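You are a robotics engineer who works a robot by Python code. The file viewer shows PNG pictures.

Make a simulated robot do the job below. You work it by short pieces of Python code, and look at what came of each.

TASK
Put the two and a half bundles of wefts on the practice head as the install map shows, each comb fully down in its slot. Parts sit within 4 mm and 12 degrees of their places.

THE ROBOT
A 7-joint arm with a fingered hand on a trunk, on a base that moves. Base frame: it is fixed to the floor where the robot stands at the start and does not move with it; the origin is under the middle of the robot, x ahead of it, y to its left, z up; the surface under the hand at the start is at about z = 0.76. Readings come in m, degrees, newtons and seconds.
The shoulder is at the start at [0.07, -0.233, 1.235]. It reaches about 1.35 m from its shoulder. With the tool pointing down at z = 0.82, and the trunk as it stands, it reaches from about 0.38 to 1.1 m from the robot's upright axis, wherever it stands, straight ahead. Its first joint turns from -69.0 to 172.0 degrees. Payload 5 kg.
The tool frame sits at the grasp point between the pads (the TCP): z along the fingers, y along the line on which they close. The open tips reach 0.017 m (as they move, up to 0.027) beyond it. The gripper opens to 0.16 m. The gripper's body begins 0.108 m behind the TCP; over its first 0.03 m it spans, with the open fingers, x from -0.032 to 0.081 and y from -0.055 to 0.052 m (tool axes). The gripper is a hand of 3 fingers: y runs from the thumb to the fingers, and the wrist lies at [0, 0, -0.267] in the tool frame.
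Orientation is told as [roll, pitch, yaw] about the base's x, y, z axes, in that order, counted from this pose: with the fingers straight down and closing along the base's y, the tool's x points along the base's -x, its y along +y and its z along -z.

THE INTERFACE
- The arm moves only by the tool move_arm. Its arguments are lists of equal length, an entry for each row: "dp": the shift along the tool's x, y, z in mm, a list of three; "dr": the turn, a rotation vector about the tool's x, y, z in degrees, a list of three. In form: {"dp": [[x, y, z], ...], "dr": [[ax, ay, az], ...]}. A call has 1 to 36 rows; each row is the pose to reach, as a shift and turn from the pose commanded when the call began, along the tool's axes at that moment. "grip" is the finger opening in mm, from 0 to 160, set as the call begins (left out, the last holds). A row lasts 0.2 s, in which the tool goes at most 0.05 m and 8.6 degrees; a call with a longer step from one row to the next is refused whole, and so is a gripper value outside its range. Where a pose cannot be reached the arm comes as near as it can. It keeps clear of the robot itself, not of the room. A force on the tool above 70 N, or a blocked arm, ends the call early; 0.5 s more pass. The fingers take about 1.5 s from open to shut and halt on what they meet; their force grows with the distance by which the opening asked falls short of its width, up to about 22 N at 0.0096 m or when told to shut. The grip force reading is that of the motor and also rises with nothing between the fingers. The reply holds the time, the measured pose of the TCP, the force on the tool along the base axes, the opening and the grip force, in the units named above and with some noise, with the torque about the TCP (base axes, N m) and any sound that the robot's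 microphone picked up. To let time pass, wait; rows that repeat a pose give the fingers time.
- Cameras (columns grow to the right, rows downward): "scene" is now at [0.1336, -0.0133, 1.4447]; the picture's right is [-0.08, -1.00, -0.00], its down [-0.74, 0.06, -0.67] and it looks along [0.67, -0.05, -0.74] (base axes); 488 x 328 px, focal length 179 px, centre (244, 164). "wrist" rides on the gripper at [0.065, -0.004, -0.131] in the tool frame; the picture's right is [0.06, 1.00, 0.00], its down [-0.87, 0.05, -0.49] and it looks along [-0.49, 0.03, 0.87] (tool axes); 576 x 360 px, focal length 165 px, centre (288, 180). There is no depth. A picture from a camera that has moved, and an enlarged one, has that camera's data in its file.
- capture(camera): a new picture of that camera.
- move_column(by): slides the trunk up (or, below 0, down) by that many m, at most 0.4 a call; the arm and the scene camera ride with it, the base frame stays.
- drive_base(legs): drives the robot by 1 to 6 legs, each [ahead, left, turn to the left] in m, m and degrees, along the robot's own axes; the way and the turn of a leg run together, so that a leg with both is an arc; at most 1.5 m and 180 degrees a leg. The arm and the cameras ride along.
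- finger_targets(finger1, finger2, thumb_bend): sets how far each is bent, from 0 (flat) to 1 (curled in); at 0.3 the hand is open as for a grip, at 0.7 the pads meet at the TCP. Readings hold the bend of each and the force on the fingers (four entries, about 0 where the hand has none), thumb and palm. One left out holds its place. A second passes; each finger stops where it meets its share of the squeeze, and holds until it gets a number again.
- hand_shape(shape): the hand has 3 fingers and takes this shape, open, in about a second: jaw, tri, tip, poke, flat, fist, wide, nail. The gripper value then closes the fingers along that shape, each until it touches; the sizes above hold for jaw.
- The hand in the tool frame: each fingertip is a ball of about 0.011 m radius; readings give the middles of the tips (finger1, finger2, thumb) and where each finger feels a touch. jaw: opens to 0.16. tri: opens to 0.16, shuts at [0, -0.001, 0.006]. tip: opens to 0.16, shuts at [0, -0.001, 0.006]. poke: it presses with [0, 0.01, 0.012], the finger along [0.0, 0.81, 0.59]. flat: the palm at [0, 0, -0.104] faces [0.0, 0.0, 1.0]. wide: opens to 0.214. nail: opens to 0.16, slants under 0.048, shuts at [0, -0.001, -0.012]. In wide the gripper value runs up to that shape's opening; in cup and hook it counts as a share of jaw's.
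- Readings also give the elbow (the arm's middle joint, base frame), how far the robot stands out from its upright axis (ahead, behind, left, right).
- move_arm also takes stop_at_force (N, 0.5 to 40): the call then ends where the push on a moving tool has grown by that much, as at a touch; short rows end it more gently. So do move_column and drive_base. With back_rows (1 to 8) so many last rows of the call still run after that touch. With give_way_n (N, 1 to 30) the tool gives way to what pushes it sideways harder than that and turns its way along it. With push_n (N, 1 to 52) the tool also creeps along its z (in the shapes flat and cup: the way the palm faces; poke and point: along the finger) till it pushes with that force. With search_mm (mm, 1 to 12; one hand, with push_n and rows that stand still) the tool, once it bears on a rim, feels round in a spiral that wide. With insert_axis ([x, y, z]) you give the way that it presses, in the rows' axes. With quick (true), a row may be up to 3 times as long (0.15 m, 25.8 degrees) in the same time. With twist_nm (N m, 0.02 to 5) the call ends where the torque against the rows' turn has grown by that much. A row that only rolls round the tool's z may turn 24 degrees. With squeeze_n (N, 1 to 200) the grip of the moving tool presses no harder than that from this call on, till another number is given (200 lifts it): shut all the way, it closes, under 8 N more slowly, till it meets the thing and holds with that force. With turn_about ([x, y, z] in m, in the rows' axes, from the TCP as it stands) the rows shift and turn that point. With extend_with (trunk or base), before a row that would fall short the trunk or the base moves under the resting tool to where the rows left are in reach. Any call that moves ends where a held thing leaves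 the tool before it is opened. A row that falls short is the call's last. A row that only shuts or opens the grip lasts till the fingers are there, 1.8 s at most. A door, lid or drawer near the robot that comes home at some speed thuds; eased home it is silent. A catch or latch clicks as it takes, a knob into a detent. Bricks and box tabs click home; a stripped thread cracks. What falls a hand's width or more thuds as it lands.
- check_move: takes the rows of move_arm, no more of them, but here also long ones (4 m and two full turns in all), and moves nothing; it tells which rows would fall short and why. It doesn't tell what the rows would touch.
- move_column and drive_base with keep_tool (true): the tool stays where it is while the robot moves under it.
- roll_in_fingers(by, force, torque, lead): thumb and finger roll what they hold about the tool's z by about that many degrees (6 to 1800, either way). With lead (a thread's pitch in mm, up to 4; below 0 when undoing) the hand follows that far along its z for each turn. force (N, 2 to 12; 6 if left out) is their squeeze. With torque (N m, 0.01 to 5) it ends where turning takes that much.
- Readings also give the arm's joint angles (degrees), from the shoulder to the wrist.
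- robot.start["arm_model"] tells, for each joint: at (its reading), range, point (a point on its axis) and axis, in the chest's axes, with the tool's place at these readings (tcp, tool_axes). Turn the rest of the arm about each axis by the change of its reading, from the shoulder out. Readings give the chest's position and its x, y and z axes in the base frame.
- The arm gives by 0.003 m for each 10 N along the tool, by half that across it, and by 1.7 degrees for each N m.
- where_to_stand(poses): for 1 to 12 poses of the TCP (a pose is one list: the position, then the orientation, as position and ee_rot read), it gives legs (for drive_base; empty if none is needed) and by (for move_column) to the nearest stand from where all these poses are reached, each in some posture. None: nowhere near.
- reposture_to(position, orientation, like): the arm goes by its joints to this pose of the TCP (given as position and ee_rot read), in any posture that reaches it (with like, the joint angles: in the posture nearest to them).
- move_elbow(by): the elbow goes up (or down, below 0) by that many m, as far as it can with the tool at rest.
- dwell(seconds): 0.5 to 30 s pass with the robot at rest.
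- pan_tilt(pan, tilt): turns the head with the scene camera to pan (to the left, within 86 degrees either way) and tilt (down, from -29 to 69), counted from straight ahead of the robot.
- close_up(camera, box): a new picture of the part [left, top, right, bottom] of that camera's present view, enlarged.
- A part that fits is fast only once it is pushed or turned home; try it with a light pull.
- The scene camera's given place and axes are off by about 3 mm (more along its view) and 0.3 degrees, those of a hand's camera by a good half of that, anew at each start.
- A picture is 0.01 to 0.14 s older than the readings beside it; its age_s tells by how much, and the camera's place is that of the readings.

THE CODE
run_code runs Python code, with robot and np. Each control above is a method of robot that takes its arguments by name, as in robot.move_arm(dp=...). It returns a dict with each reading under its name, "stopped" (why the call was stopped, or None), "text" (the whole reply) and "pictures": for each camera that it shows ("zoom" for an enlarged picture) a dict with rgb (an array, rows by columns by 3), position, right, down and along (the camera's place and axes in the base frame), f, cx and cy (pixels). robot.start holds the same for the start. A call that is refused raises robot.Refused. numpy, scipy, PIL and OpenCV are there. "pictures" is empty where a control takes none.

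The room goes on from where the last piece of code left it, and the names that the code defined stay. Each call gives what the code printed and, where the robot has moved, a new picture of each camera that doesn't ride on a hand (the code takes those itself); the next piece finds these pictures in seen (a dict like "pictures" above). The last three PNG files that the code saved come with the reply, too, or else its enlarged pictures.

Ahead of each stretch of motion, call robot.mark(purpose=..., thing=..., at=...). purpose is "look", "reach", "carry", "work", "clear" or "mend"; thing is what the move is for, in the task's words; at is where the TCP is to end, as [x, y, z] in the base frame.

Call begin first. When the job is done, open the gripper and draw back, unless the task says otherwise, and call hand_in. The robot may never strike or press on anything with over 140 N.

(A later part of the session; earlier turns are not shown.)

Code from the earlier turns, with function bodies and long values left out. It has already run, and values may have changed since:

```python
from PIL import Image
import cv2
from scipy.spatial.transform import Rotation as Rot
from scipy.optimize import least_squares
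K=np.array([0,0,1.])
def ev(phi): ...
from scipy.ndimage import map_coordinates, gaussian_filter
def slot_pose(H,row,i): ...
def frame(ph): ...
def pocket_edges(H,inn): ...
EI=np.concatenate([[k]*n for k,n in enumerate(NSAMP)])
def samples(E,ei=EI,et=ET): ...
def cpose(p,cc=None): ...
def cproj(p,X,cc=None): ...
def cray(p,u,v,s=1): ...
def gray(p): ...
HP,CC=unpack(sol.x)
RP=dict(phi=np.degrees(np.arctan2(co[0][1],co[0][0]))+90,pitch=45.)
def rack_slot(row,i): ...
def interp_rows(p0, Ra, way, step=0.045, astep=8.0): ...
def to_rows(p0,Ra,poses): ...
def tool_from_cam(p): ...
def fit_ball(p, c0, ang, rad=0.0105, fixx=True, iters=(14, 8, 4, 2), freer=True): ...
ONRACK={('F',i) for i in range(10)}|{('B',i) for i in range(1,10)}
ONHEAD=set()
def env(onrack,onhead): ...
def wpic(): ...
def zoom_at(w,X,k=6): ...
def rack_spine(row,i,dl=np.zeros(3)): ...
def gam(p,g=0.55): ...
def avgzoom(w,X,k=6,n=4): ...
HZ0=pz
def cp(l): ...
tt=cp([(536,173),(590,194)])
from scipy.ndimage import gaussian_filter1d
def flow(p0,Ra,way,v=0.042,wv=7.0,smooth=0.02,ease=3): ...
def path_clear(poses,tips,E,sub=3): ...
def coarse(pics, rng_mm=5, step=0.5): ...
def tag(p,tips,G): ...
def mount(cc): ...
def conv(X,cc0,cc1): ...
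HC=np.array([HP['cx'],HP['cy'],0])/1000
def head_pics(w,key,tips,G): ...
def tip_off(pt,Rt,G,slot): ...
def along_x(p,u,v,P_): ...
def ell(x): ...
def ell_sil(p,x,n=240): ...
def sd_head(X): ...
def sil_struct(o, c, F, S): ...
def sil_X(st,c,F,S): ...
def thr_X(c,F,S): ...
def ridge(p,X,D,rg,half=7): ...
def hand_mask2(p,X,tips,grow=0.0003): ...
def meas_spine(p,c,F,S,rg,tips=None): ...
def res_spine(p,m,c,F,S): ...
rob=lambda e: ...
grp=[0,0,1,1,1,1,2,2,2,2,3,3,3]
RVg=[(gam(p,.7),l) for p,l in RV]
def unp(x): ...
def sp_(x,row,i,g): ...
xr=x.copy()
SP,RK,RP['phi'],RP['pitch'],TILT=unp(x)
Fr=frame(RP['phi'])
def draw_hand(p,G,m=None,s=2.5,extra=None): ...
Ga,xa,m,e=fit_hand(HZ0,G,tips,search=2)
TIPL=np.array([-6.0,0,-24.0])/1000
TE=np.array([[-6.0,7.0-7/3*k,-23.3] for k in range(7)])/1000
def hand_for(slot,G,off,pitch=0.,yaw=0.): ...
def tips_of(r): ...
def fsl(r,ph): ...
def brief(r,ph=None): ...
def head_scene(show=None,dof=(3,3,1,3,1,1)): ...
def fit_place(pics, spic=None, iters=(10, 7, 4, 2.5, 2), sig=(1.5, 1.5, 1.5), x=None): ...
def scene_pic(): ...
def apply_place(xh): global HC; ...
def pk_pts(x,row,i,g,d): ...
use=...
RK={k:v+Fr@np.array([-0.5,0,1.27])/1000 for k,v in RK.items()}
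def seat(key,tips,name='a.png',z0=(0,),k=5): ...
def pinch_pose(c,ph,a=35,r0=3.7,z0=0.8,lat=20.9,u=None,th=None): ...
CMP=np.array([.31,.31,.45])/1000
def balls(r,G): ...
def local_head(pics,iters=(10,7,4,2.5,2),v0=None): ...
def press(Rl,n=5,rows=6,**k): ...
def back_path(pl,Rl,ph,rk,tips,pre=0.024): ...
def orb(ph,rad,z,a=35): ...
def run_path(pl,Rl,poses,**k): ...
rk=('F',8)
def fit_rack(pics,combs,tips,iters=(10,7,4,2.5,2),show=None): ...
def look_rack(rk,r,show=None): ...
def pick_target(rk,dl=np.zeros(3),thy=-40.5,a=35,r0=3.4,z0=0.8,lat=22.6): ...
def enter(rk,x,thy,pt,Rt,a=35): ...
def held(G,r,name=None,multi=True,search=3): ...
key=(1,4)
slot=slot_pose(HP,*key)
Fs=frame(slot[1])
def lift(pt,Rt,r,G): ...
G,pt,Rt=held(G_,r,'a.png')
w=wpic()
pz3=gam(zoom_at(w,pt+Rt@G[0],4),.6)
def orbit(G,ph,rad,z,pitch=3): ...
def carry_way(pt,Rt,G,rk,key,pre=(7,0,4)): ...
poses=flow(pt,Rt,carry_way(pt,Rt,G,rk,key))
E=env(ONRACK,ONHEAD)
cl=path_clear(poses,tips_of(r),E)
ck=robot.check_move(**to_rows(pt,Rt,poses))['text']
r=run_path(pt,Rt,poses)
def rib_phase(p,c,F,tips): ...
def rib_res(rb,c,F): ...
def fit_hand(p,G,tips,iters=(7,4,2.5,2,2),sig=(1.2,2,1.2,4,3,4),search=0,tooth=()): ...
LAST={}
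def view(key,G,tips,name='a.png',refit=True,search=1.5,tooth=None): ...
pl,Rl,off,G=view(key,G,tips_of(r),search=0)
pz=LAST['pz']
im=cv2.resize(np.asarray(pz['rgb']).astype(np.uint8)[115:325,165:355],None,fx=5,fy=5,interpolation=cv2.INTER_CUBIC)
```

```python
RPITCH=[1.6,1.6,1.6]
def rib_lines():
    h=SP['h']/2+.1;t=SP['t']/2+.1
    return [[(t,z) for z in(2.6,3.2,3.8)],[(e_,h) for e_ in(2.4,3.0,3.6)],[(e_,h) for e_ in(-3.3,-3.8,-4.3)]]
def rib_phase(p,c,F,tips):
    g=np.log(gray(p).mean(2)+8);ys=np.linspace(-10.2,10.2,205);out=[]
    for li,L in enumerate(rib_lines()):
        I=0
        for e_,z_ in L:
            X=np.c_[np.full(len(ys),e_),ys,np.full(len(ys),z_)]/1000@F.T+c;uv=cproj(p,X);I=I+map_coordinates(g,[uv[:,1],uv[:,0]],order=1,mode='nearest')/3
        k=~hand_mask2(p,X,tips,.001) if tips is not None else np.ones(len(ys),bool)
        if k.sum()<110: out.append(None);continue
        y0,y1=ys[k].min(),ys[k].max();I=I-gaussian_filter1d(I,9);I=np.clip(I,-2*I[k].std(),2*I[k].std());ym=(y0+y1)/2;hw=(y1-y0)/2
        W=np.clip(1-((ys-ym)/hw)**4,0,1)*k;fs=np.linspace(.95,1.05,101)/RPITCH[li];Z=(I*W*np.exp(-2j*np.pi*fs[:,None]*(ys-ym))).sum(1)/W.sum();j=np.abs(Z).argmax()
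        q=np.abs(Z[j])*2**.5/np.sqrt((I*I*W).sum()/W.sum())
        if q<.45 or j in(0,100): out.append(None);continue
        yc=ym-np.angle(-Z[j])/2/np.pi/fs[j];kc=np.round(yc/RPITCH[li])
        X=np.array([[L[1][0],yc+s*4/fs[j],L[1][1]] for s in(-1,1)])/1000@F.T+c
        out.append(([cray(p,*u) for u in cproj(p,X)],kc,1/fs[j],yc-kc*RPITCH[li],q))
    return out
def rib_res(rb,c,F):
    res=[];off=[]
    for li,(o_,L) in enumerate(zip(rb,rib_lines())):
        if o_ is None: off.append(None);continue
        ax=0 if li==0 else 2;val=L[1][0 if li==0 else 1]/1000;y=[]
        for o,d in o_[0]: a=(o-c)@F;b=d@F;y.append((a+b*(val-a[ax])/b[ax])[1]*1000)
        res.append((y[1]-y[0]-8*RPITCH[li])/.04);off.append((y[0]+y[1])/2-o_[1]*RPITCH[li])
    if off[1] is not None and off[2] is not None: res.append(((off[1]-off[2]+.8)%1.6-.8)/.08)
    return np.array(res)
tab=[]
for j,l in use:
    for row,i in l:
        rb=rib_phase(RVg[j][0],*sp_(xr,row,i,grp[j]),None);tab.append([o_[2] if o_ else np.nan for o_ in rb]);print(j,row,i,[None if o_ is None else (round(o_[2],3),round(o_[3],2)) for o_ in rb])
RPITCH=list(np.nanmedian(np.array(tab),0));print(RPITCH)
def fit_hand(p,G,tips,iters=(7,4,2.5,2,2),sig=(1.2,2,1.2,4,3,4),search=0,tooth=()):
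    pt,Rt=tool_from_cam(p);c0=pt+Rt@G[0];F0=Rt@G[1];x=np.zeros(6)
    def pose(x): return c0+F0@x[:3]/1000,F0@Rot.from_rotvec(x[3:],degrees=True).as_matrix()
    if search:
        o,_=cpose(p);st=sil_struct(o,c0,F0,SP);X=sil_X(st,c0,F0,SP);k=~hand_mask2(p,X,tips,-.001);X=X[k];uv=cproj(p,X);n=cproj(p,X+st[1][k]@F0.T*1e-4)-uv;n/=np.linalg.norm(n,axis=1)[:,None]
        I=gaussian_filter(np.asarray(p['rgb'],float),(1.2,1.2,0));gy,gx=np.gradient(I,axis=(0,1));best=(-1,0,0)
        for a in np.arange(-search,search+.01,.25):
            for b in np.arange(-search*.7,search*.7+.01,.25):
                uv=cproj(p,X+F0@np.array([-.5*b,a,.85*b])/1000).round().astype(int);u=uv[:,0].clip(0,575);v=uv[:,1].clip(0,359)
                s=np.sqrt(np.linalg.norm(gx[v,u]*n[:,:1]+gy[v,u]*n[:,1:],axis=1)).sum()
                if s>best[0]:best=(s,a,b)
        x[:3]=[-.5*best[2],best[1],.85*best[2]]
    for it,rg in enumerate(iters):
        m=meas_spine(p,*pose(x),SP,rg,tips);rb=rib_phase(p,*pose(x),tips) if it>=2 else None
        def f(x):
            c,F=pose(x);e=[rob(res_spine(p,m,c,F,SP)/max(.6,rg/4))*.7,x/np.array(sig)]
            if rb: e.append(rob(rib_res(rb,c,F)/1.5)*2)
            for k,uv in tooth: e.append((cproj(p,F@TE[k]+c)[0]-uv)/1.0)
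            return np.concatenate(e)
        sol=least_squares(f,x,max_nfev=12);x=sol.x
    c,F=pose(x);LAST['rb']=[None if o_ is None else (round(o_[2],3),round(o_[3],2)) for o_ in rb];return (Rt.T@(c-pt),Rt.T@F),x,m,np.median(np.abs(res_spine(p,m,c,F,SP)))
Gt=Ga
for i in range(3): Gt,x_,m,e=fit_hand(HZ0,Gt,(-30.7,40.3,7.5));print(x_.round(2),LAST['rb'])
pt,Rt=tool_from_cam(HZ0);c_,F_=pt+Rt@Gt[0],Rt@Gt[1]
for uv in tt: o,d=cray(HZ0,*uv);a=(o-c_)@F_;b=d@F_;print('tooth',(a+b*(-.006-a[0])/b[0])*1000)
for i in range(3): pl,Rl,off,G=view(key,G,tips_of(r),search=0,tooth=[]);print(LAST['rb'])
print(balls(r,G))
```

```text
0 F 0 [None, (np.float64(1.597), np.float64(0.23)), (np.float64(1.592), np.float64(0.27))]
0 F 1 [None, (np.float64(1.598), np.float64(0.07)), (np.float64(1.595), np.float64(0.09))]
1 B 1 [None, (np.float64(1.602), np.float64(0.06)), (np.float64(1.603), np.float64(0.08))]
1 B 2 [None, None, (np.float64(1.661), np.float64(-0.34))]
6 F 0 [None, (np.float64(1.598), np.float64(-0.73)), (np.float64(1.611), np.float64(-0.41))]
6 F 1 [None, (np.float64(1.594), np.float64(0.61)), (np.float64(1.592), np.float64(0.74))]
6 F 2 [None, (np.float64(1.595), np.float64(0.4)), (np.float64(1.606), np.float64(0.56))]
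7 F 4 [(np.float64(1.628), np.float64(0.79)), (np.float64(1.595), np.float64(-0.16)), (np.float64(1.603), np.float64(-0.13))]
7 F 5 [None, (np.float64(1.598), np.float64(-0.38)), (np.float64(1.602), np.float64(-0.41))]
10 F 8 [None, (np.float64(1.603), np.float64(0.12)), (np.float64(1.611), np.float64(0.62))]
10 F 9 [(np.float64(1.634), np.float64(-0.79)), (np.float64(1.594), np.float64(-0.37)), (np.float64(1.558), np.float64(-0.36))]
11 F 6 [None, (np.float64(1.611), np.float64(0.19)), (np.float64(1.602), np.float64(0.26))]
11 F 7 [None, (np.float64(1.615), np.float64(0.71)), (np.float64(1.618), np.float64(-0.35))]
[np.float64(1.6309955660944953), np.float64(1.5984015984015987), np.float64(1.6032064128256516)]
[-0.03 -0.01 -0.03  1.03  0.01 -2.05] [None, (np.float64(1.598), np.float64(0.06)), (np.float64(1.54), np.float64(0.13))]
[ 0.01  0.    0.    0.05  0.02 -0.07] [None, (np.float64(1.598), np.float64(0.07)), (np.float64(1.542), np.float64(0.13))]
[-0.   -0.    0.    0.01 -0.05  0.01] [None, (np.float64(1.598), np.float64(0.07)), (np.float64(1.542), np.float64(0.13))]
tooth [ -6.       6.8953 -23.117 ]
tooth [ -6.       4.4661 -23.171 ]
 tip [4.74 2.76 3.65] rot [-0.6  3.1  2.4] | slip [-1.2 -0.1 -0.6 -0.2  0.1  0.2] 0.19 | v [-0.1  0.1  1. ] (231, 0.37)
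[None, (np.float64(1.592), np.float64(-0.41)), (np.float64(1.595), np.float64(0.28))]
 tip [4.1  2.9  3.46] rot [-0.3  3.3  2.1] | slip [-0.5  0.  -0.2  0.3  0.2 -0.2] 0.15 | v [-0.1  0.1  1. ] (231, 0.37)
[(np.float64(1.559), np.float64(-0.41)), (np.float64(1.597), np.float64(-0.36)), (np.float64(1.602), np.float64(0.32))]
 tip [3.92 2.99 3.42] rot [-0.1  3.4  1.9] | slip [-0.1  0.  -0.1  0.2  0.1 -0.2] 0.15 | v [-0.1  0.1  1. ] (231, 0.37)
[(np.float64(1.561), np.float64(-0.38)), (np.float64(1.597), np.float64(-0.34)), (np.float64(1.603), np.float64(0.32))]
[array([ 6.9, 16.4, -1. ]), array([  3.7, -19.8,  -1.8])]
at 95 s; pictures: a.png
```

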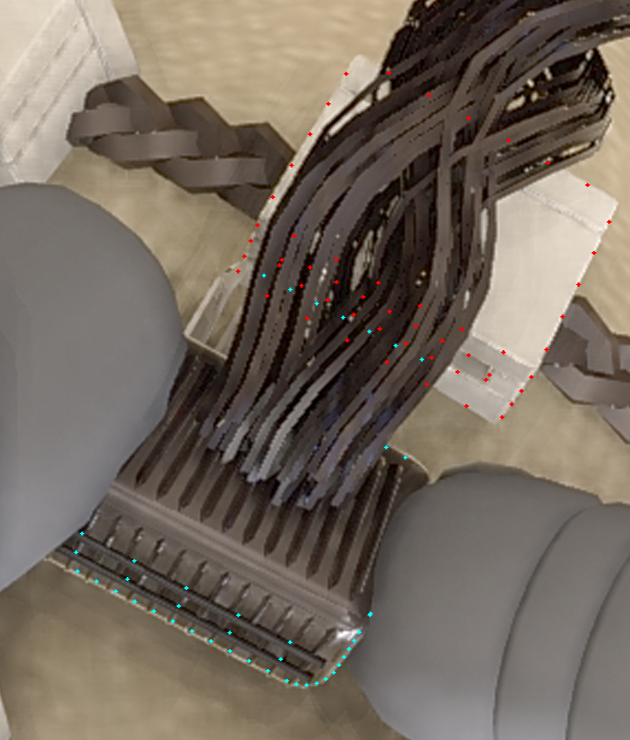

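```python
RPITCH=[1.59,1.6,1.6]
def rib_phase(p,c,F,tips,_old=rib_phase):
    o=_old(p,c,F,tips);o[0]=None;return o
for i in range(4): pl,Rl,off,G=view(key,G,tips_of(r),search=0,tooth=[(0,236,268)]);print(LAST['rb'])
print(balls(r,G),G[0]*1000)
```

```text
tip [3.86 5.05 3.93] rot [ 2.7  4.8 -2.8] | slip [ 0.5  0.3  0.3  3.   1.4 -4.6] 0.53 | v [-0.1  0.1  1. ] (231, 0.37)
[None, (np.float64(1.602), np.float64(-0.01)), (np.float64(1.603), np.float64(0.07))]
 tip [4.03 5.04 4.04] rot [ 2.7  5.1 -3.2] | slip [ 0.3 -0.   0.1 -0.1  0.3 -0.4] 0.43 | v [-0.1  0.1  1. ] (231, 0.37)
[None, (np.float64(1.603), np.float64(0.01)), (np.float64(1.598), np.float64(0.03))]
 tip [4.09 5.05 4.09] rot [ 2.7  5.2 -3.3] | slip [ 0.1 -0.   0.   0.   0.1 -0.1] 0.41 | v [-0.1  0.1  1. ] (231, 0.37)
[None, (np.float64(1.603), np.float64(0.02)), (np.float64(1.598), np.float64(0.04))]
 tip [4.1  5.05 4.11] rot [ 2.7  5.3 -3.3] | slip [ 0.   0.   0.  -0.   0.1 -0. ] 0.41 | v [-0.1  0.1  1. ] (231, 0.37)
[None, (np.float64(1.602), np.float64(0.01)), (np.float64(1.598), np.float64(0.03))]
[array([ 4.6, 16.5, -2.1]), array([  4.7, -19.8,  -1.1])] [-11.1399 -16.587    3.5024]
at 95 s; pictures: a.png
```

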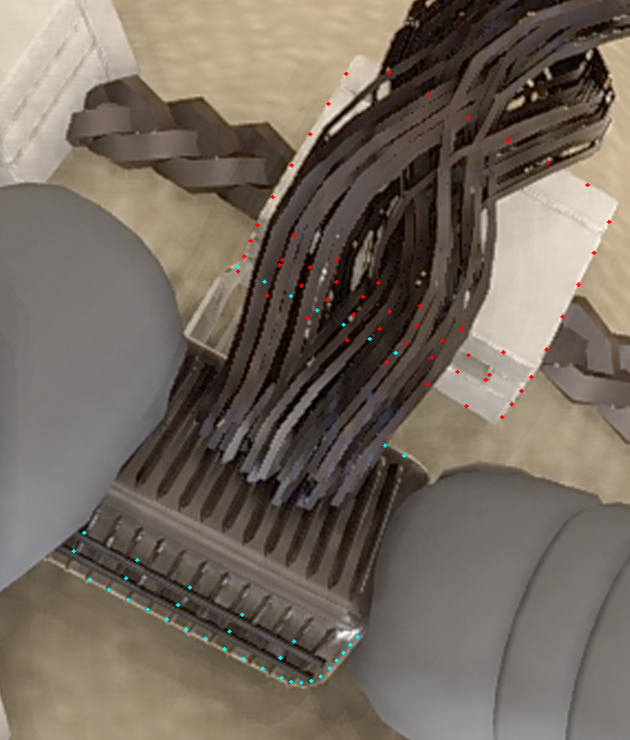

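```python
def rib_res(rb,c,F):
    res=[];off=[]
    for li,(o_,L) in enumerate(zip(rb,rib_lines())):
        if o_ is None: continue
        val=L[1][1]/1000;y=[]
        for o,d in o_[0]: a=(o-c)@F;b=d@F;y.append((a+b*(val-a[2])/b[2])[1]*1000)
        res.append((y[1]-y[0]-8*RPITCH[li])/.06);off.append((y[0]+y[1])/2-o_[1]*RPITCH[li]);res.append(off[-1]/.25)
    if len(off)==2: res.append(((off[0]-off[1]+.8)%1.6-.8)/.08)
    return np.array(res)
def fit_multi(pz,G,tips,starts,sig,search,tooth=()):
    pt,Rt=tool_from_cam(pz);best=None
    for ro,ya in starts:
        G_=(G[0],G[1]@Rot.from_rotvec([ro,0,ya],degrees=True).as_matrix());G1,x,m,e=fit_hand(pz,G_,tips,sig=sig,search=search,tooth=tooth)
        c,F=pt+Rt@G1[0],Rt@G1[1];rr=rib_res(rib_phase(pz,c,F,tips),c,F)
        sc=np.exp(-(res_spine(pz,m,c,F,SP)/1.2)**2).sum()+3*np.exp(-(rr/1.5)**2).sum()-.02*(ro*ro+ya*ya)
        if best is None or sc>best[0]:best=(sc,G1,m,e,[None if o_ is None else round(float(o_[3]),2) for o_ in rib_phase(pz,c,F,tips)][1:])
    return best
ST=[(0,0),(3,-4.5),(-3,4.5),(6,-9),(-6,9)]
def held(G,r,name=None,starts=ST+[(-4,0),(4,0)],search=3):
    w=wpic();pt,Rt=tool_from_cam(w);pz=gam(avgzoom(w,pt+Rt@G[0]-K*.012,6,n=2),.55)
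    sc,G1,m,e,rb=fit_multi(pz,G,tips_of(r),starts,(1.2,2,1.5,4,2,3),search)
    print(' held',round(sc,1),round(e,2),rb,(G1[0]*1000).round(1),'rot',Rot.from_matrix(Fr.T@Rt@G1[1]).as_rotvec(degrees=True).round(1),'balls',*balls(r,G1))
    if name: Image.fromarray(draw_hand(pz,G1,m,1.8)[120:640,280:780]).save(name)
    return G1,pt,Rt
def view(key,G,tips,name='a.png',refit=True,search=1.5,tooth=None,starts=ST[:3]):
    slot=slot_pose(HP,*key)
    if tooth is None:
        w=wpic();pt,Rt=tool_from_cam(w);pz=gam(avgzoom(w,pt+Rt@G[0]-K*.012,n=2),.55);tt=()
        pl,Rl,v,n=local_head(head_pics(w,key,tips,G));LAST.update(pz=pz,a=(pl,Rl,v,n,pt,Rt))
    else:
        pz=LAST['pz'];pl,Rl,v,n,pt,Rt=LAST['a'];tt=[(k,np.array([(u+300+.5)/1.9-.5,(v_+50+.5)/1.9-.5])) for k,u,v_ in tooth]
    m=None;s=''
    if refit:
        G0=G;sc,G,m,e,rb=fit_multi(pz,G,tips,starts,(.5,1,.5,2.5,1.5,2.5),search,tt)
        s='| slip %s %s sc %.0f rb %s'%(((G[0]-G0[0])@G0[1]*1000).round(1),Rot.from_matrix(G0[1].T@G[1]).as_rotvec(degrees=True).round(1),sc,rb)
    off,rot=tip_off(pl,Rl,G,slot);print(' tip',off.round(2),'rot',rot.round(1),s,'| v',v[:3].round(1),n)
    if name:
        x,_=samples(pocket_edges(HP,HP['in%d'%key[0]]));X=x[:EI.tolist().index(11)]@frame(slot[1]).T+slot[0]
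        im=draw_hand(pz,G,m,1.9,(X-pl)@Rl@Rt.T+pt);Image.fromarray(im[50:660,300:830]).save(name)
    return pl,Rl,off,G
def step_to(tg,pl,Rl,r=None,n=2):
    p0=pl if r is None else pl-CMP*np.array(r.get('mean force') or [0,0,0])
    ps=interp_rows(p0,Rl,[tg],.004,3);return robot.move_arm(**to_rows(p0,Rl,ps+[tg]*n))
r=step_to(hand_for(slot,G,(0,0,2.0),3,0),pl,Rl);brief(r,slot[1])
pl,Rl,off,G=view(key,G,tips_of(r))
```

```text
ok 96.0 F [-0.2 -0.3  0. ] ff 0.0 14.5 14.3 bend [0.55, 0.74, 0.61] q [  95   52 -125   96  -26   10  -50] [] 
 tip [ 1.01 -0.55  1.65] rot [ 0.7  3.7 -1.1] | slip [0.1 0.3 0.3] [ 0.8  0.9 -1.4] sc 34 rb [-0.08, -0.09] | v [ 0.5 -1.2  0.1] (213, 0.32)
at 96 s; pictures: scene, a.png
```

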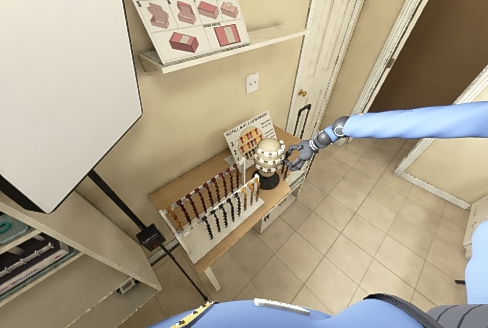

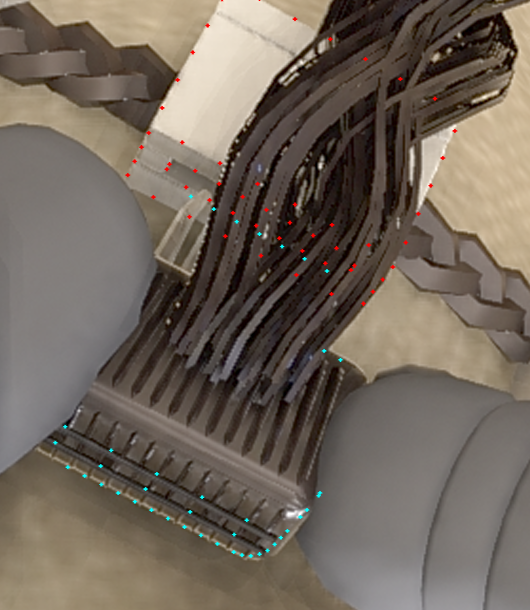

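```python
pl,Rl,off,G=view(key,G,tips_of(r),None,search=0,tooth=[(0,204,192)])
def sink(pl,Rl,off,slot,n=3.0,rows=7,aim=(0,0)):
    d=Rl.T@frame(slot[1])@np.array([aim[0]-off[0],aim[1]-off[1],0])
    return robot.move_arm(dp=[d.round(2).tolist()]*rows,dr=[[0,0,0]]*rows,push_n=n,insert_axis=(Rl.T@-K).round(4).tolist())
r=sink(pl,Rl,off,slot);brief(r,slot[1])
pl,Rl,off,G=view(key,G,tips_of(r))
```

```text
tip [ 2.32 -1.53  1.72] rot [-0.9  2.4 -1.2] | slip [ 0.8 -0.3  0.3] [-1.6 -1.3 -0.1] sc 34 rb [0.09, 0.07] | v [ 0.5 -1.2  0.1] (213, 0.32)
ok 98.0 F [-0.1  0.1 -0.2] ff 0.0 14.6 14.5 bend [0.55, 0.74, 0.61] q [  94   52 -125   95  -26   10  -50] [] 
 tip [-0.35  0.73 -5.98] rot [-0.3  1.4 -0.1] | slip [-0.3  0.1 -0.2] [ 0.7 -1.   1.1] sc 38 rb [-0.02, -0.02] | v [ 0.6 -0.1  0.3] (203, 0.33)
at 98 s; pictures: scene, a.png
```

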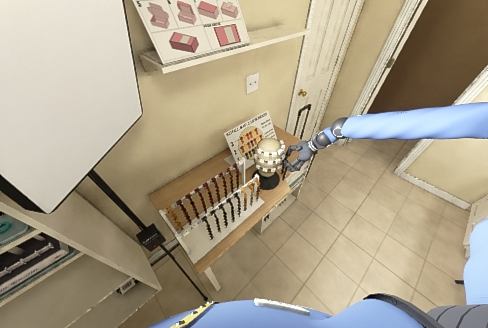

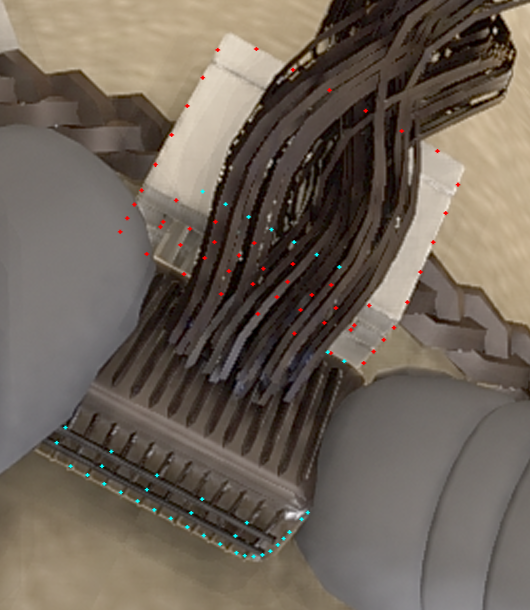

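```python
robot.mark(purpose='work',thing='press black weft home in row 1, slot 5',at=hand_for(slot,G,(0,0,-16.3))[0].round(4).tolist())
r=sink(pl,Rl,off,slot,n=5,rows=10,aim=(off[0]*.5,off[1]*.4));brief(r,slot[1]);print(r.get('touch'))
pl,Rl,off,G=view(key,G,tips_of(r));print((pl+Rl@G[0]-slot[0])@Fs*1000,*balls(r,G))
```

```text
ok 100.2 F [-0.2 -0.1  1.7] ff 0.1 15.5 14.8 bend [0.55, 0.74, 0.61] q [  93   52 -125   94  -25   10  -50] [] 
[None, [-0.012, -0.0032, -0.0001], [-0.0033, -0.0256, 0.0052]]
 tip [ -1.15   0.07 -16.08] rot [-0.4  2.9  0.3] | slip [-0.3 -0.1  0.3] [-0.3  1.4  0.4] sc 42 rb [-0.02, -0.01] | v [-0.1 -1.5  0.3] (164, 0.35)
[6.0547 0.2859 7.5898] [ 4.2 16.5 -2.7] [  4.3 -19.8  -1.9]
at 100 s; pictures: scene, a.png
```

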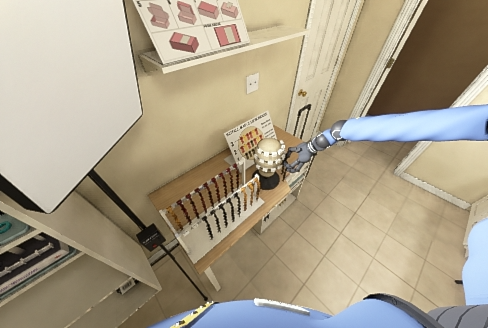

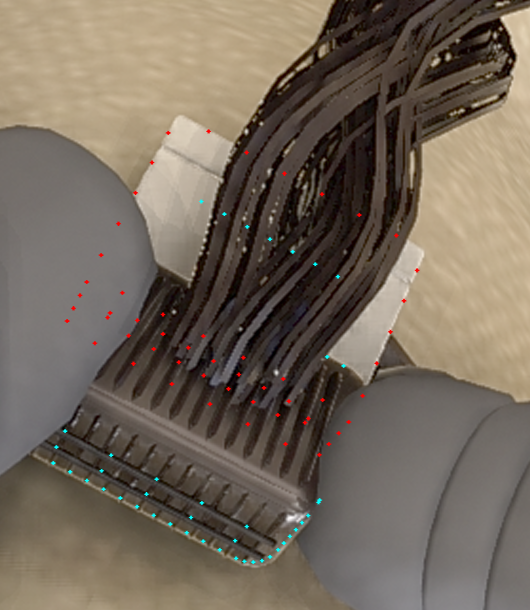

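```python
THG=np.array([0,-32,4.8])/1000;UP=np.array([-15,37,-1.5])
def pick_target(rk,dl=np.zeros(3),thy=-36.5,a=35,r0=3.2,z0=1.8,lat=21.0):
    c,_=rack_spine(*rk,dl);return pinch_pose(c,RP['phi'],a,r0,z0,lat,th=np.array([0,thy,4.8])/1000)
def release(key,name='b.png',f1=None,f2=0.69,th=0.58):
    slot=slot_pose(HP,*key);robot.mark(purpose='clear',thing='weft in row %d, slot %d'%(key[0],key[1]+1),at=(slot[0]+ev(slot[1])*.05+K*.035).round(4).tolist())
    r=robot.finger_targets(finger2=f2,thumb_bend=th,**({} if f1 is None else {'finger1':f1}));brief(r,slot[1])
    pl,Rl,cs,G1=seat(key,tips_of(r),name);ONHEAD.add(key);return r,pl,Rl,cs
def back(key,pl,Rl,r,rk,thing,pre=.022,a=35,doit=True):
    slot=slot_pose(HP,*key);ph=slot[1];Fs=frame(ph);z=slot[0][2];pg,R=pick_target(rk,a=a);ap=Fr@np.array([np.sin(np.radians(a)),0,np.cos(np.radians(a))]);pp=pg+ap*pre
    p1=pl+Fs@np.array([.002,.0025 if r['finger forces'][4]>.5 else .0005,.002]);way=[(pl+Fs@np.array([.01,.002,.007]),Rl),(pl+Fs@np.array([.035,.002,.024]),Rl)]
    if ph>240: way.append(orb(225,.15,z+.045))
    if ph>200: way.append(orb(190,.165,z+.045))
    if rk[0]=='F':
        if rk[1]>3: way.append((pick_target(('F',2))[0]+Fr@np.array([.04,0,max(.045,z-.95)]),R))
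        way.append((pp+Fr@np.array([.022,.025,.026]),R))
    else:
        if rk[1]>3: way.append((pick_target(('B',2))[0]+Fr@np.array([.055,0,.045]),R))
        way.append((pp+Fr@np.array([.022,.02,.024]),R))
    way.append((pp,R));poses=[(p1,Rl)]+flow(p1,Rl,way,v=.045)
    cl=path_clear(poses[1:],tips_of(r),env(ONRACK,ONHEAD));ck=robot.check_move(**to_rows(pl,Rl,poses))['text'];print(' back',len(poses),cl,ck.split('\n')[0][:200])
    if not doit: return poses
    assert cl[0][0]>0.5 and ck.startswith('every')
    robot.mark(purpose='reach',thing=thing,at=pg.round(4).tolist())
    r=run_path(pl,Rl,poses);brief(r,RP['phi']);return r
r,pl,Rl,cs=release(key);assert cs[2]<8.8
rk=('F',7);r=back(key,pl,Rl,r,rk,'black weft')
x,thy,(pt,Rt)=look_rack(rk,r);print(r['fingertips'][1:],xr[:0])
```

```text
ok 101.5 F [ 0.  -0.4  1. ] ff 0.0 0.1 0.0 bend [0.55, 0.69, 0.57] q [  93   52 -125   94  -25   10  -50] [] 
 spine centre [6.15 0.13 7.56] rot [ 0.5  3.3 -1.3] v [ 0.04 -1.74  1.56] (173, 0.33) 0.19
 back 22 ((2.5, 'thumb', 'spine1.4'), 0) every row is in reach
ok 107.4 F [-0.1 -0.1 -0.3] ff 0.0 0.1 0.0 bend [0.55, 0.69, 0.57] q [  87    3 -119  133  -71  -57   66] [] 
 rack [ 0.83  1.6   2.18  0.85 -0.19 -0.23 -0.34] 359 0.41 thumb [-38.6   2.8]
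[[-0.0149, 0.0133, 0.0064], [0.0003, -0.0376, 0.0049]] []
at 107 s; pictures: scene, b.png
```

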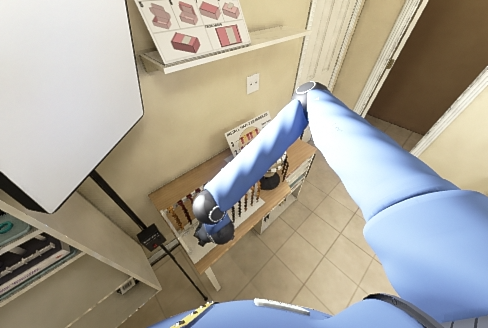

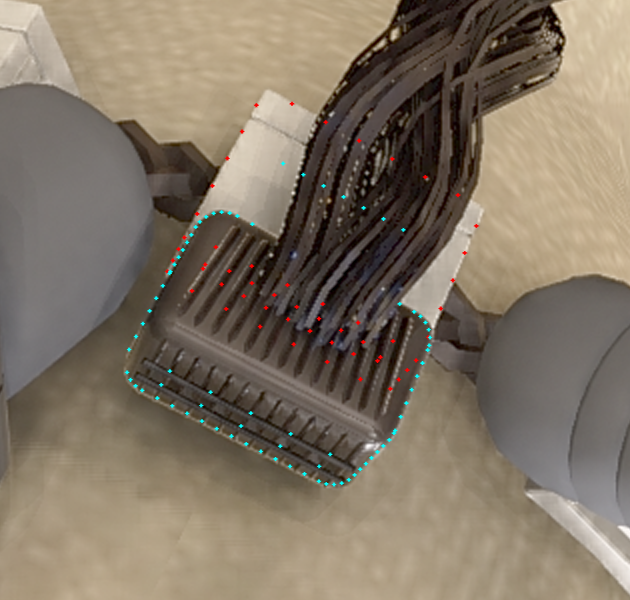

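```python
def enter(rk,x,thy,pt,Rt,a=35):
    pg,R=pick_target(rk,x[:3]+[0,x[3:].mean(),0],thy,a);ap=Fr@np.array([np.sin(np.radians(a)),0,np.cos(np.radians(a))])
    r=robot.move_arm(**to_rows(pt,Rt,[(pg+ap*s+Fr[:,1]*l,R) for s,l in ((.017,.0015),(.011,.0015),(.006,.001),(.002,.0003),(0,0),(0,0))]));brief(r,RP['phi'])
    w=wpic();pt,Rt=tool_from_cam(w);c0,F0=rack_spine(*rk,x[:3]+[0,x[3],0]);G,pt,Rt=held((Rt.T@(c0-pt),Rt.T@F0),r,starts=[(0,0),(3,0),(-3,0)])
    return r,G,pt,Rt
def pinch(G,r0,th=0.595,name='a.png'):
    r=robot.finger_targets(finger2=0.85,thumb_bend=th);brief(r,RP['phi'])
    G,pt,Rt=held(G,r,name,search=4);return r,G,pt,Rt
r,G,pt,Rt=enter(rk,x,thy,pt,Rt)
bt=balls(r,G)[0];assert 1<bt[0]<5.3 and -1<bt[2]<4.2
r,G,pt,Rt=pinch(G,r)
```

```text
ok 109.1 F [4.5 2.4 6.3] ff 0.0 6.1 1.6 bend [0.55, 0.7, 0.57] q [  86    4 -119  131  -67  -56   60] [] 
 held 65.0 0.24 [-0.0, -0.01] [ -9.5 -17.9   7.6] rot [ 2.   1.1 -1.6] balls [ 2.7 21.9  1.1] [  5.3 -27.5  -1.6]
ok 110.7 F [1.  4.9 2.6] ff 0.0 5.5 9.7 bend [0.55, 0.74, 0.57] q [  86    4 -119  131  -67  -56   60] [] 
 held 46.8 0.27 [0.16, 0.17] [ -9.6 -17.5   5. ] rot [ 1.8  1.  -2.5] balls [ 1.1 20.7 -1. ] [  5.5 -20.2   2.5]
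at 111 s; pictures: scene, a.png
```

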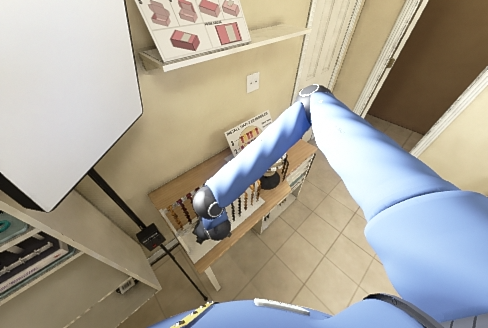

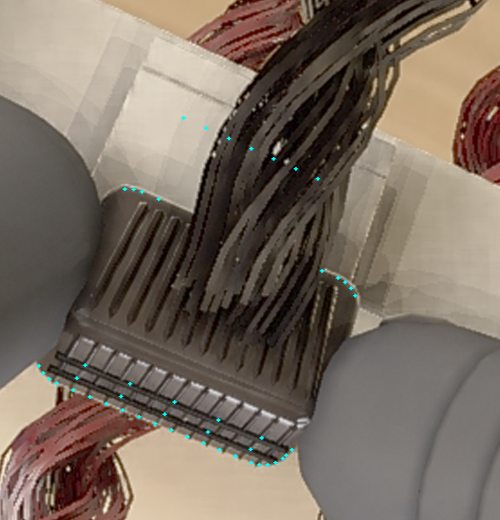

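```python
key=(1,3);slot=slot_pose(HP,*key);Fs=frame(slot[1])
def out(rk,key,pt,Rt,r,G,thing):
    slot=slot_pose(HP,*key);robot.mark(purpose='carry',thing='%s to row %d, slot %d'%(thing,key[0],key[1]+1),at=hand_for(slot,G,(0,0,-16))[0].round(4).tolist())
    f0=np.array(r['fingertips']);r=lift(pt,Rt,r,G);ONRACK.discard(rk);f1=np.array(r['fingertips']);d=(f1[1:]-f0[1:]).mean(0);d[0]=0
    G,pt,Rt=held((G[0]+d,Rot.from_rotvec([d[1]*1000*1.0,0,0],degrees=True).as_matrix()@G[1]),r,'a.png');print(r['fingertips'][1:]);return r,G,pt,Rt
r,G,pt,Rt=out(rk,key,pt,Rt,r,G,'black weft')
```

```text
ok 112.2 F [ 0.3 -0.3 -0.4] ff 0.0 7.9 7.9 bend [0.55, 0.73, 0.62] q [  89    3 -117  134  -71  -54   66] [] 
 held 49.9 0.24 [0.09, 0.06] [ -9.8 -14.5   7. ] rot [-4.6  1.2  2. ] balls [ 1.3 21.5  1. ] [  3.7 -19.8   1.8]
[[-0.0154, 0.004, 0.0011], [-0.0009, -0.0342, 0.0079]]
at 112 s; pictures: scene, a.png
```

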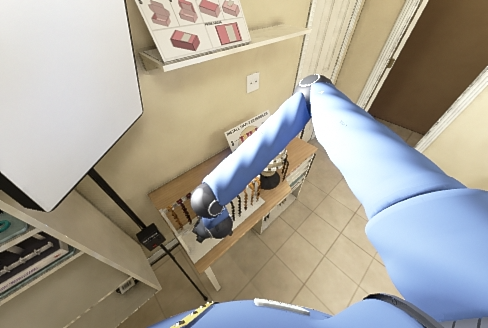

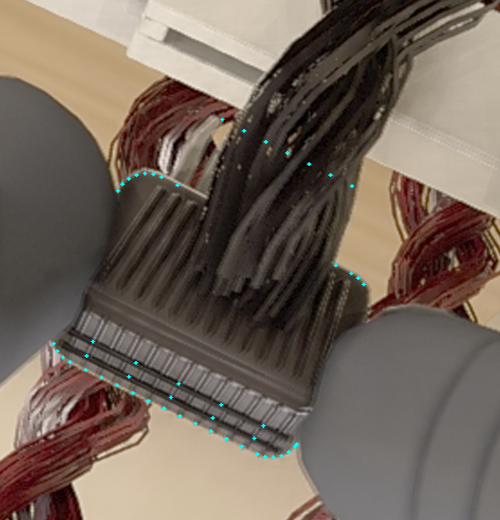

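```python
def steady(r,G):
    r2=robot.dwell(seconds=0.5);brief(r2,RP['phi'])
    ok=abs(r2['finger forces'][1]-r['finger forces'][1])<1.2 and r2['finger forces'][1]>5
    return r2,ok
def carry(rk,key,pt,Rt,G,r,way=None,minc=1.5,doit=True):
    slot=slot_pose(HP,*key);poses=flow(pt,Rt,way or carry_way(pt,Rt,G,rk,key));cl=path_clear(poses,tips_of(r),env(ONRACK,ONHEAD));ck=robot.check_move(**to_rows(pt,Rt,poses))['text'];print(' carry',len(poses),cl,ck.split('\n')[0][:200])
    if not doit: return poses
    assert cl[0][0]>minc and ck.startswith('every')
    r=run_path(pt,Rt,poses);brief(r,slot[1]);return r
r,ok=steady(r,G);print(r['fingertips'][1:]);assert ok
G,pt,Rt=held(G,r,starts=ST[:3])
r=carry(rk,key,pt,Rt,G,r)
pl,Rl,off,G=view(key,G,tips_of(r));print(*balls(r,G))
```

```text
ok 114.5 F [ 0.1 -0.3 -0. ] ff 0.1 9.1 9.1 bend [0.55, 0.73, 0.61] q [  89    3 -117  134  -71  -54   66] [] 
[[-0.0145, 0.0048, 0.0014], [-0.0002, -0.0331, 0.0061]]
 held 48.6 0.19 [0.03, 0.05] [ -9.9 -14.3   7.1] rot [-3.7  0.6  1.3] balls [ 3.  20.9  1.7] [  4.7 -19.9   1.3]
 carry 17 ((9.0, 'thumb', 'pocket2.4'), 16) every row is in reach
ok 119.0 F [ 0.5 -0.1  0.2] ff 0.0 8.8 8.7 bend [0.55, 0.73, 0.61] q [  89   57 -118  113  -26  -22  -20] [] 
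 tip [ 7.84 -1.57  4.64] rot [ 0.9  2.5 -1.5] | slip [ 0.3 -0.1 -0.1] [ 0.8 -0.4 -1.1] sc 52 rb [0.15, 0.17] | v [-0.7 -1.8  1.6] (263, 0.45)
[ 2.4 21.   1.5] [  4.2 -19.9   0.6]
at 120 s; pictures: scene, a.png
```

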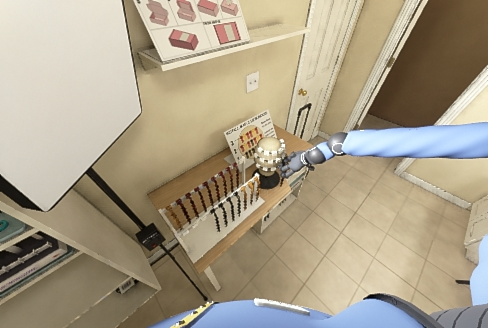

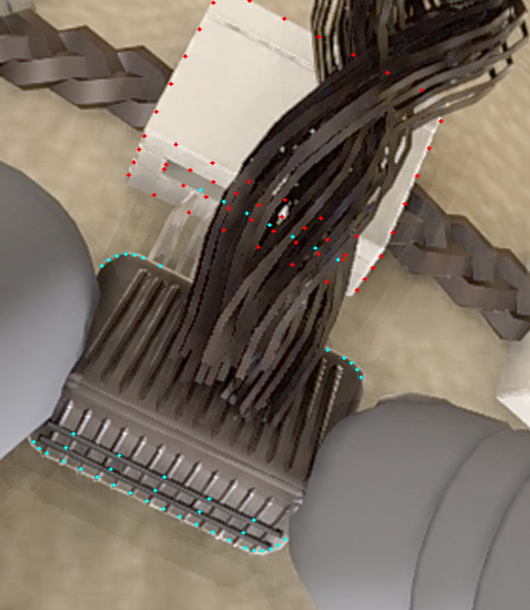

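```python
def place(key,pl,Rl,off,G,r,thing,pitch=3,yaw=-1):
    slot=slot_pose(HP,*key);Fs=frame(slot[1])
    r=step_to(hand_for(slot,G,(0,0,2.0),pitch,yaw),pl,Rl);brief(r,slot[1])
    pl,Rl,off,G=view(key,G,tips_of(r))
    if max(abs(off[0]),abs(off[1]))>2.6 or np.abs(fsl(r,slot[1])).max()>2.5: print('HOLD');return r,pl,Rl,off,G,False
    return drop(key,pl,Rl,off,G,r,thing)
def drop(key,pl,Rl,off,G,r,thing):
    slot=slot_pose(HP,*key);Fs=frame(slot[1])
    r=sink(pl,Rl,off,slot,rows=7+int(max(0,off[2]-2)));brief(r,slot[1])
    pl,Rl,off,G=view(key,G,tips_of(r))
    if off[2]>-2.3: print('ON RIM');return r,pl,Rl,off,G,False
    return home(key,pl,Rl,off,G,r,thing)
def home(key,pl,Rl,off,G,r,thing):
    slot=slot_pose(HP,*key);Fs=frame(slot[1])
    robot.mark(purpose='work',thing='press %s home in row %d, slot %d'%(thing,key[0],key[1]+1),at=hand_for(slot,G,(0,0,-16.3))[0].round(4).tolist())
    r=sink(pl,Rl,off,slot,n=5,rows=int(np.clip((16.3+off[2])/1.1+2.5,4,16)),aim=(off[0]*.6,off[1]*.4));brief(r,slot[1])
    pl,Rl,off,G=view(key,G,tips_of(r));cs=(pl+Rl@G[0]-slot[0])@Fs*1000;print(' centre',cs.round(2))
    return r,pl,Rl,off,G,cs[2]<8.6
r,pl,Rl,off,G,ok=place(key,pl,Rl,off,G,r,'black weft');print(ok)
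```

```text
ok 121.3 F [ 0.2 -0.   0. ] ff 0.0 8.8 8.8 bend [0.55, 0.73, 0.61] q [  89   57 -118  112  -25  -21  -21] [] 
 tip [-1.59  0.48  2.95] rot [ 0.1  3.9 -1. ] | slip [-0.5 -0.1 -0.2] [0.1 0.8 0. ] sc 50 rb [0.16, 0.17] | v [-0.  -0.   0.9] (285, 0.41)
ok 123.2 F [0. 0. 0.] ff 0.1 8.8 8.8 bend [0.55, 0.73, 0.61] q [  88   57 -118  112  -24  -21  -21] [] 
 tip [-0.63 -0.18 -4.41] rot [-0.1  4.9 -0.9] | slip [-0.1  0.   0.1] [-0.1  1.  -0. ] sc 47 rb [0.17, 0.16] | v [ 0.4 -1.2  1.4] (265, 0.35)
ok 126.7 F [0.5 0.2 3.5] ff 0.1 8.8 9.0 bend [0.55, 0.73, 0.61] q [  87   57 -118  111  -24  -21  -22] [] 
 tip [-1.32 -0.84 -9.47] rot [-0.9  7.   1.6] | slip [-0.3  0.2  0.7] [-1.2  1.9  2.5] sc 50 rb [0.15, 0.15] | v [0.2 0.4 0.8] (244, 0.36)
 centre [ 7.55 -0.25 13.62]
False
at 127 s; pictures: scene, a.png
```

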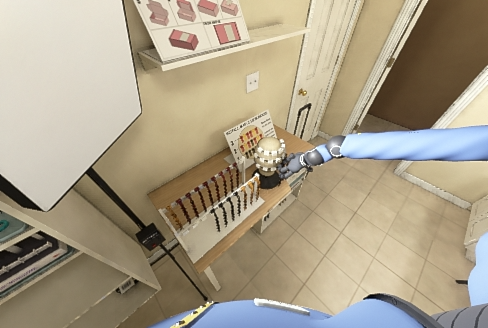

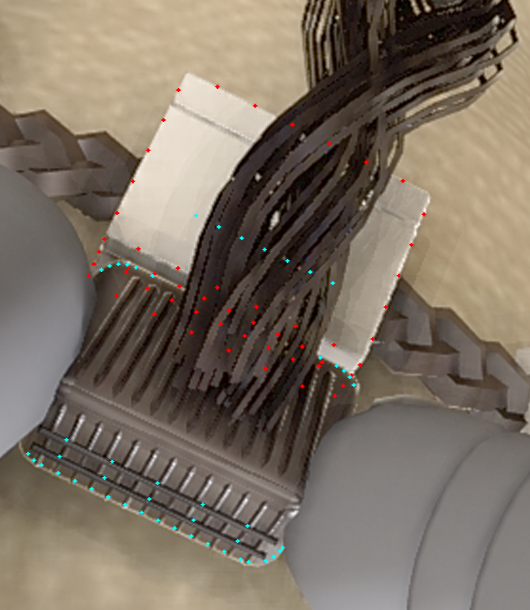

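```python
r=step_to(hand_for(slot,G,(-0.4,-0.2,off[2]-1),1.0,0),pl,Rl,r);brief(r,slot[1])
pl,Rl,off,G=view(key,G,tips_of(r),None)
r,pl,Rl,off,G,ok=home(key,pl,Rl,off,G,r,'black weft');print(ok)
```

```text
ok 128.0 F [-1.4 -0.5 -0.8] ff 0.0 7.8 8.2 bend [0.55, 0.73, 0.61] q [  90   54 -117  111  -33  -22  -15] [] 
 tip [ -0.66  -0.06 -11.15] rot [ 0.2  2.4 -0. ] | slip [-0.2 -0.1 -0.6] [ 0.1  1.5 -0.1] sc 51 rb [0.13, 0.14] | v [-0.2 -0.7  2.1] (197, 0.38)
ok 129.7 F [-0.5  0.4  3.4] ff 0.0 8.6 8.7 bend [0.55, 0.73, 0.61] q [  89   54 -117  110  -32  -23  -16] [] 
 tip [ -1.06  -0.51 -13.64] rot [-0.7  3.5  1.7] | slip [-0.1  0.1  0.7] [-1.1  1.   1.8] sc 47 rb [0.09, 0.13] | v [-1.2 -0.1  1.9] (175, 0.36)
 centre [ 6.39 -0.02  9.94]
False
at 130 s; pictures: scene, a.png
```

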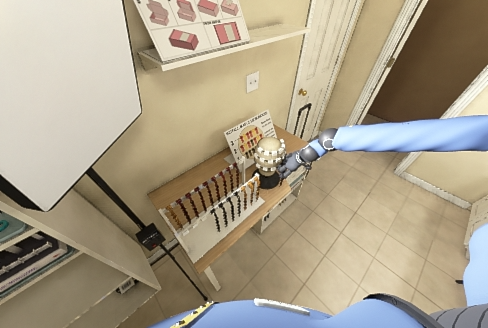

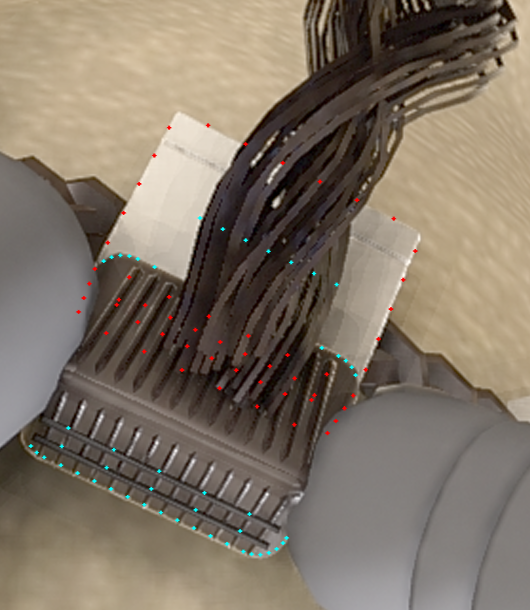

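```python
def sink(pl,Rl,off,slot,n=3.0,rows=7,aim=(0,0),lean=0.,rot=None,G=None):
    Fs=frame(slot[1]);d=Fs@np.array([aim[0]-off[0],aim[1]-off[1],0]);dr=np.zeros(3)
    if rot is not None:   # also turn the comb about its tip
        dR=Rot.from_rotvec(Fs@np.array(rot),degrees=True);tip=pl+Rl@(G[0]+G[1]@TIPL);d=d+(dR.apply(pl-tip)-(pl-tip))*1000;dr=Rl.T@Fs@np.array(rot)
    ax=-K*np.cos(np.radians(lean))-Fs[:,0]*np.sin(np.radians(lean));fr=[min(1,(i+1)/(2 if rot is not None else 1)) for i in range(rows)]
    return robot.move_arm(dp=[(Rl.T@d*f_).round(2).tolist() for f_ in fr],dr=[(dr*f_).round(2).tolist() for f_ in fr],push_n=n,insert_axis=(Rl.T@ax).round(4).tolist())
rot=tip_off(pl,Rl,G,slot)[1]
r=sink(pl,Rl,off,slot,n=5,rows=8,aim=(off[0],0),lean=10,rot=np.array([0,0,0])-rot,G=G);brief(r,slot[1])
pl,Rl,off,G=view(key,G,tips_of(r));print((pl+Rl@G[0]-slot[0])@Fs*1000)
```

```text
ok 134.5 F [0.3 0.1 3.6] ff 0.0 8.6 6.8 bend [0.55, 0.73, 0.61] q [  90   51 -117  110  -38  -24  -11] [] 
 tip [ -0.93  -0.06 -17.23] rot [ 1.2  1.5 -3.7] | slip [0.3 1.1 1.1] [ 1.4  1.6 -3.9] sc 29 rb [-0.02, 0.01] | v [-0.3 -0.7  0.7] (145, 0.43)
[ 5.6643 -0.9903  6.5927]
at 135 s; pictures: scene, a.png
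```

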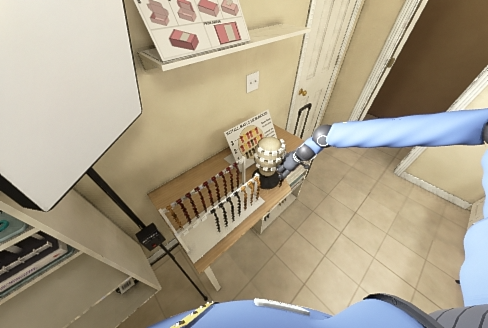

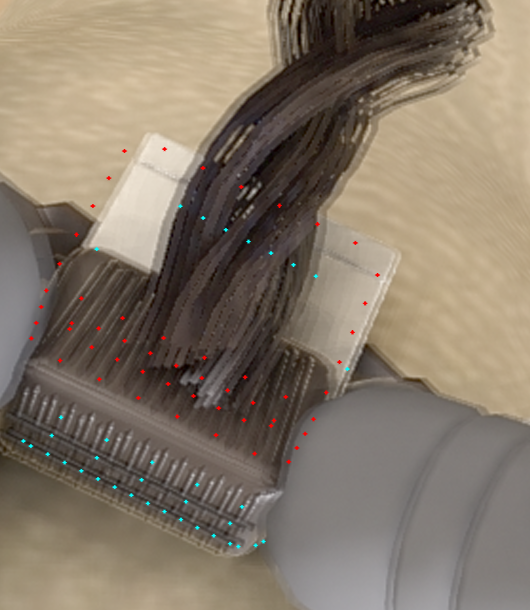

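```python
r,pl,Rl,cs=release(key,'a.png',f2=0.70)
print(fit_place([],scene_pic(),sig=(3,3,3))[0][:3].round(2))
```

```text
ok 135.9 F [ 0.5 -0.9  0.7] ff 0.1 0.0 0.0 bend [0.55, 0.7, 0.57] q [  90   51 -117  110  -38  -23  -11] [] 
 spine centre [6.11 0.28 7.54] rot [-1.9  3.1  2.4] v [ 1.05 -1.54  0.52] (154, 0.39) 0.29
[0.3  0.4  0.06]
at 136 s; pictures: scene, a.png
```

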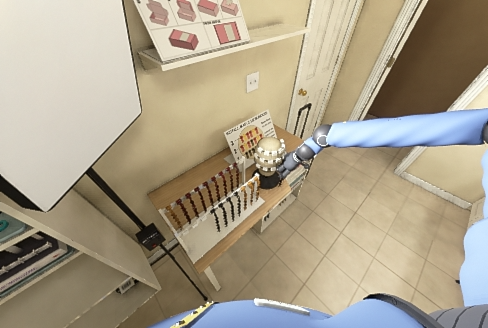

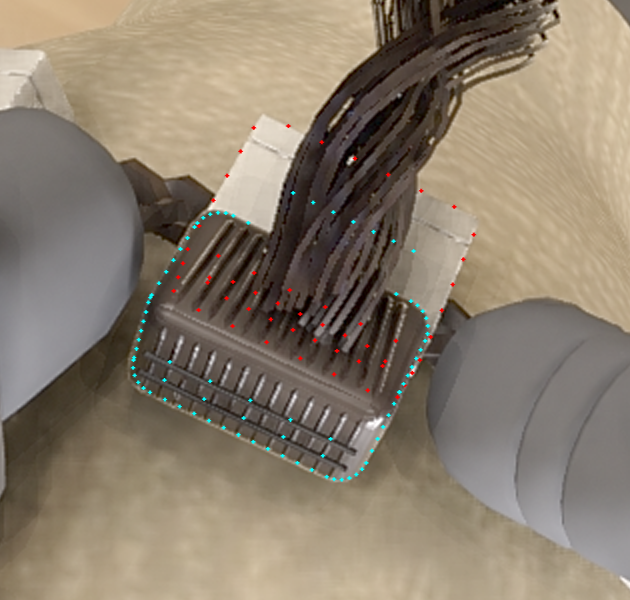

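```python
UP=np.array([-15,38,-0.6])
def pick_target(rk,dl=np.zeros(3),thy=-34.5,a=35,r0=3.5,z0=2.5,lat=20.8):
    c,_=rack_spine(*rk,dl);return pinch_pose(c,RP['phi'],a,r0,z0,lat,th=np.array([0,thy,4.8])/1000)
def home(key,pl,Rl,off,G,r,thing):
    slot=slot_pose(HP,*key);Fs=frame(slot[1]);rot=tip_off(pl,Rl,G,slot)[1]
    robot.mark(purpose='work',thing='press %s home in row %d, slot %d'%(thing,key[0],key[1]+1),at=hand_for(slot,G,(0,0,-16.3))[0].round(4).tolist())
    r=sink(pl,Rl,off,slot,n=4.5,rows=int(np.clip((16.3+off[2])/1.0+2.5,5,16)),aim=(off[0],off[1]*.4),lean=5,rot=np.array([0,1.0,0])-rot,G=G);brief(r,slot[1])
    pl,Rl,off,G=view(key,G,tips_of(r));cs=(pl+Rl@G[0]-slot[0])@Fs*1000;print(' centre',cs.round(2))
    return r,pl,Rl,off,G,cs[2]<8.6
rk=('F',6);r=back(key,pl,Rl,r,rk,'black weft')
r=robot.finger_targets(finger2=0.70,thumb_bend=0.597);print(r['fingertips'][1:])
x,thy,(pt,Rt)=look_rack(rk,r)
r,G,pt,Rt=enter(rk,x,thy,pt,Rt)
bt=balls(r,G)[0];assert 1.5<bt[0]<5.5 and -1<bt[2]<4.6
r,G,pt,Rt=pinch(G,r,0.61)
```

```text
back 16 ((3.5, 'f2', 'spine1.3'), 0) every row is in reach
ok 139.8 F [ 0.5 -0.  -0.3] ff 0.0 0.0 0.0 bend [0.55, 0.7, 0.57] q [  82   16 -112  134  -66  -56   47] [] 
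[[-0.0155, 0.0097, 0.0058], [-0.0002, -0.0353, 0.0042]]
 rack [-0.36  0.56 -1.22  0.86 -0.32 -0.24 -0.27] 381 0.37 thumb [-34.9   2.9]
ok 142.3 F [1.9 3.  6.4] ff 0.1 0.0 7.2 bend [0.55, 0.7, 0.6] q [  80   17 -112  131  -62  -57   42] [] 
 held 61.7 0.29 [0.12, 0.09] [-11.2 -15.   10.6] rot [ 0.1  2.8 -0.3] balls [ 6.3 21.8  2. ] [  6.7 -24.6   1. ]
Traceback (most recent call last):
  File "code92", line 15, in <module>
    bt=balls(r,G)[0];assert 1.5<bt[0]<5.5 and -1<bt[2]<4.6
                            ^^^^^^^^^^^^^^^^^^^^^^^^^^^^^^
AssertionError
at 142 s; pictures: scene, 533_zoom.png, 537_zoom.png, 538_zoom.png
```

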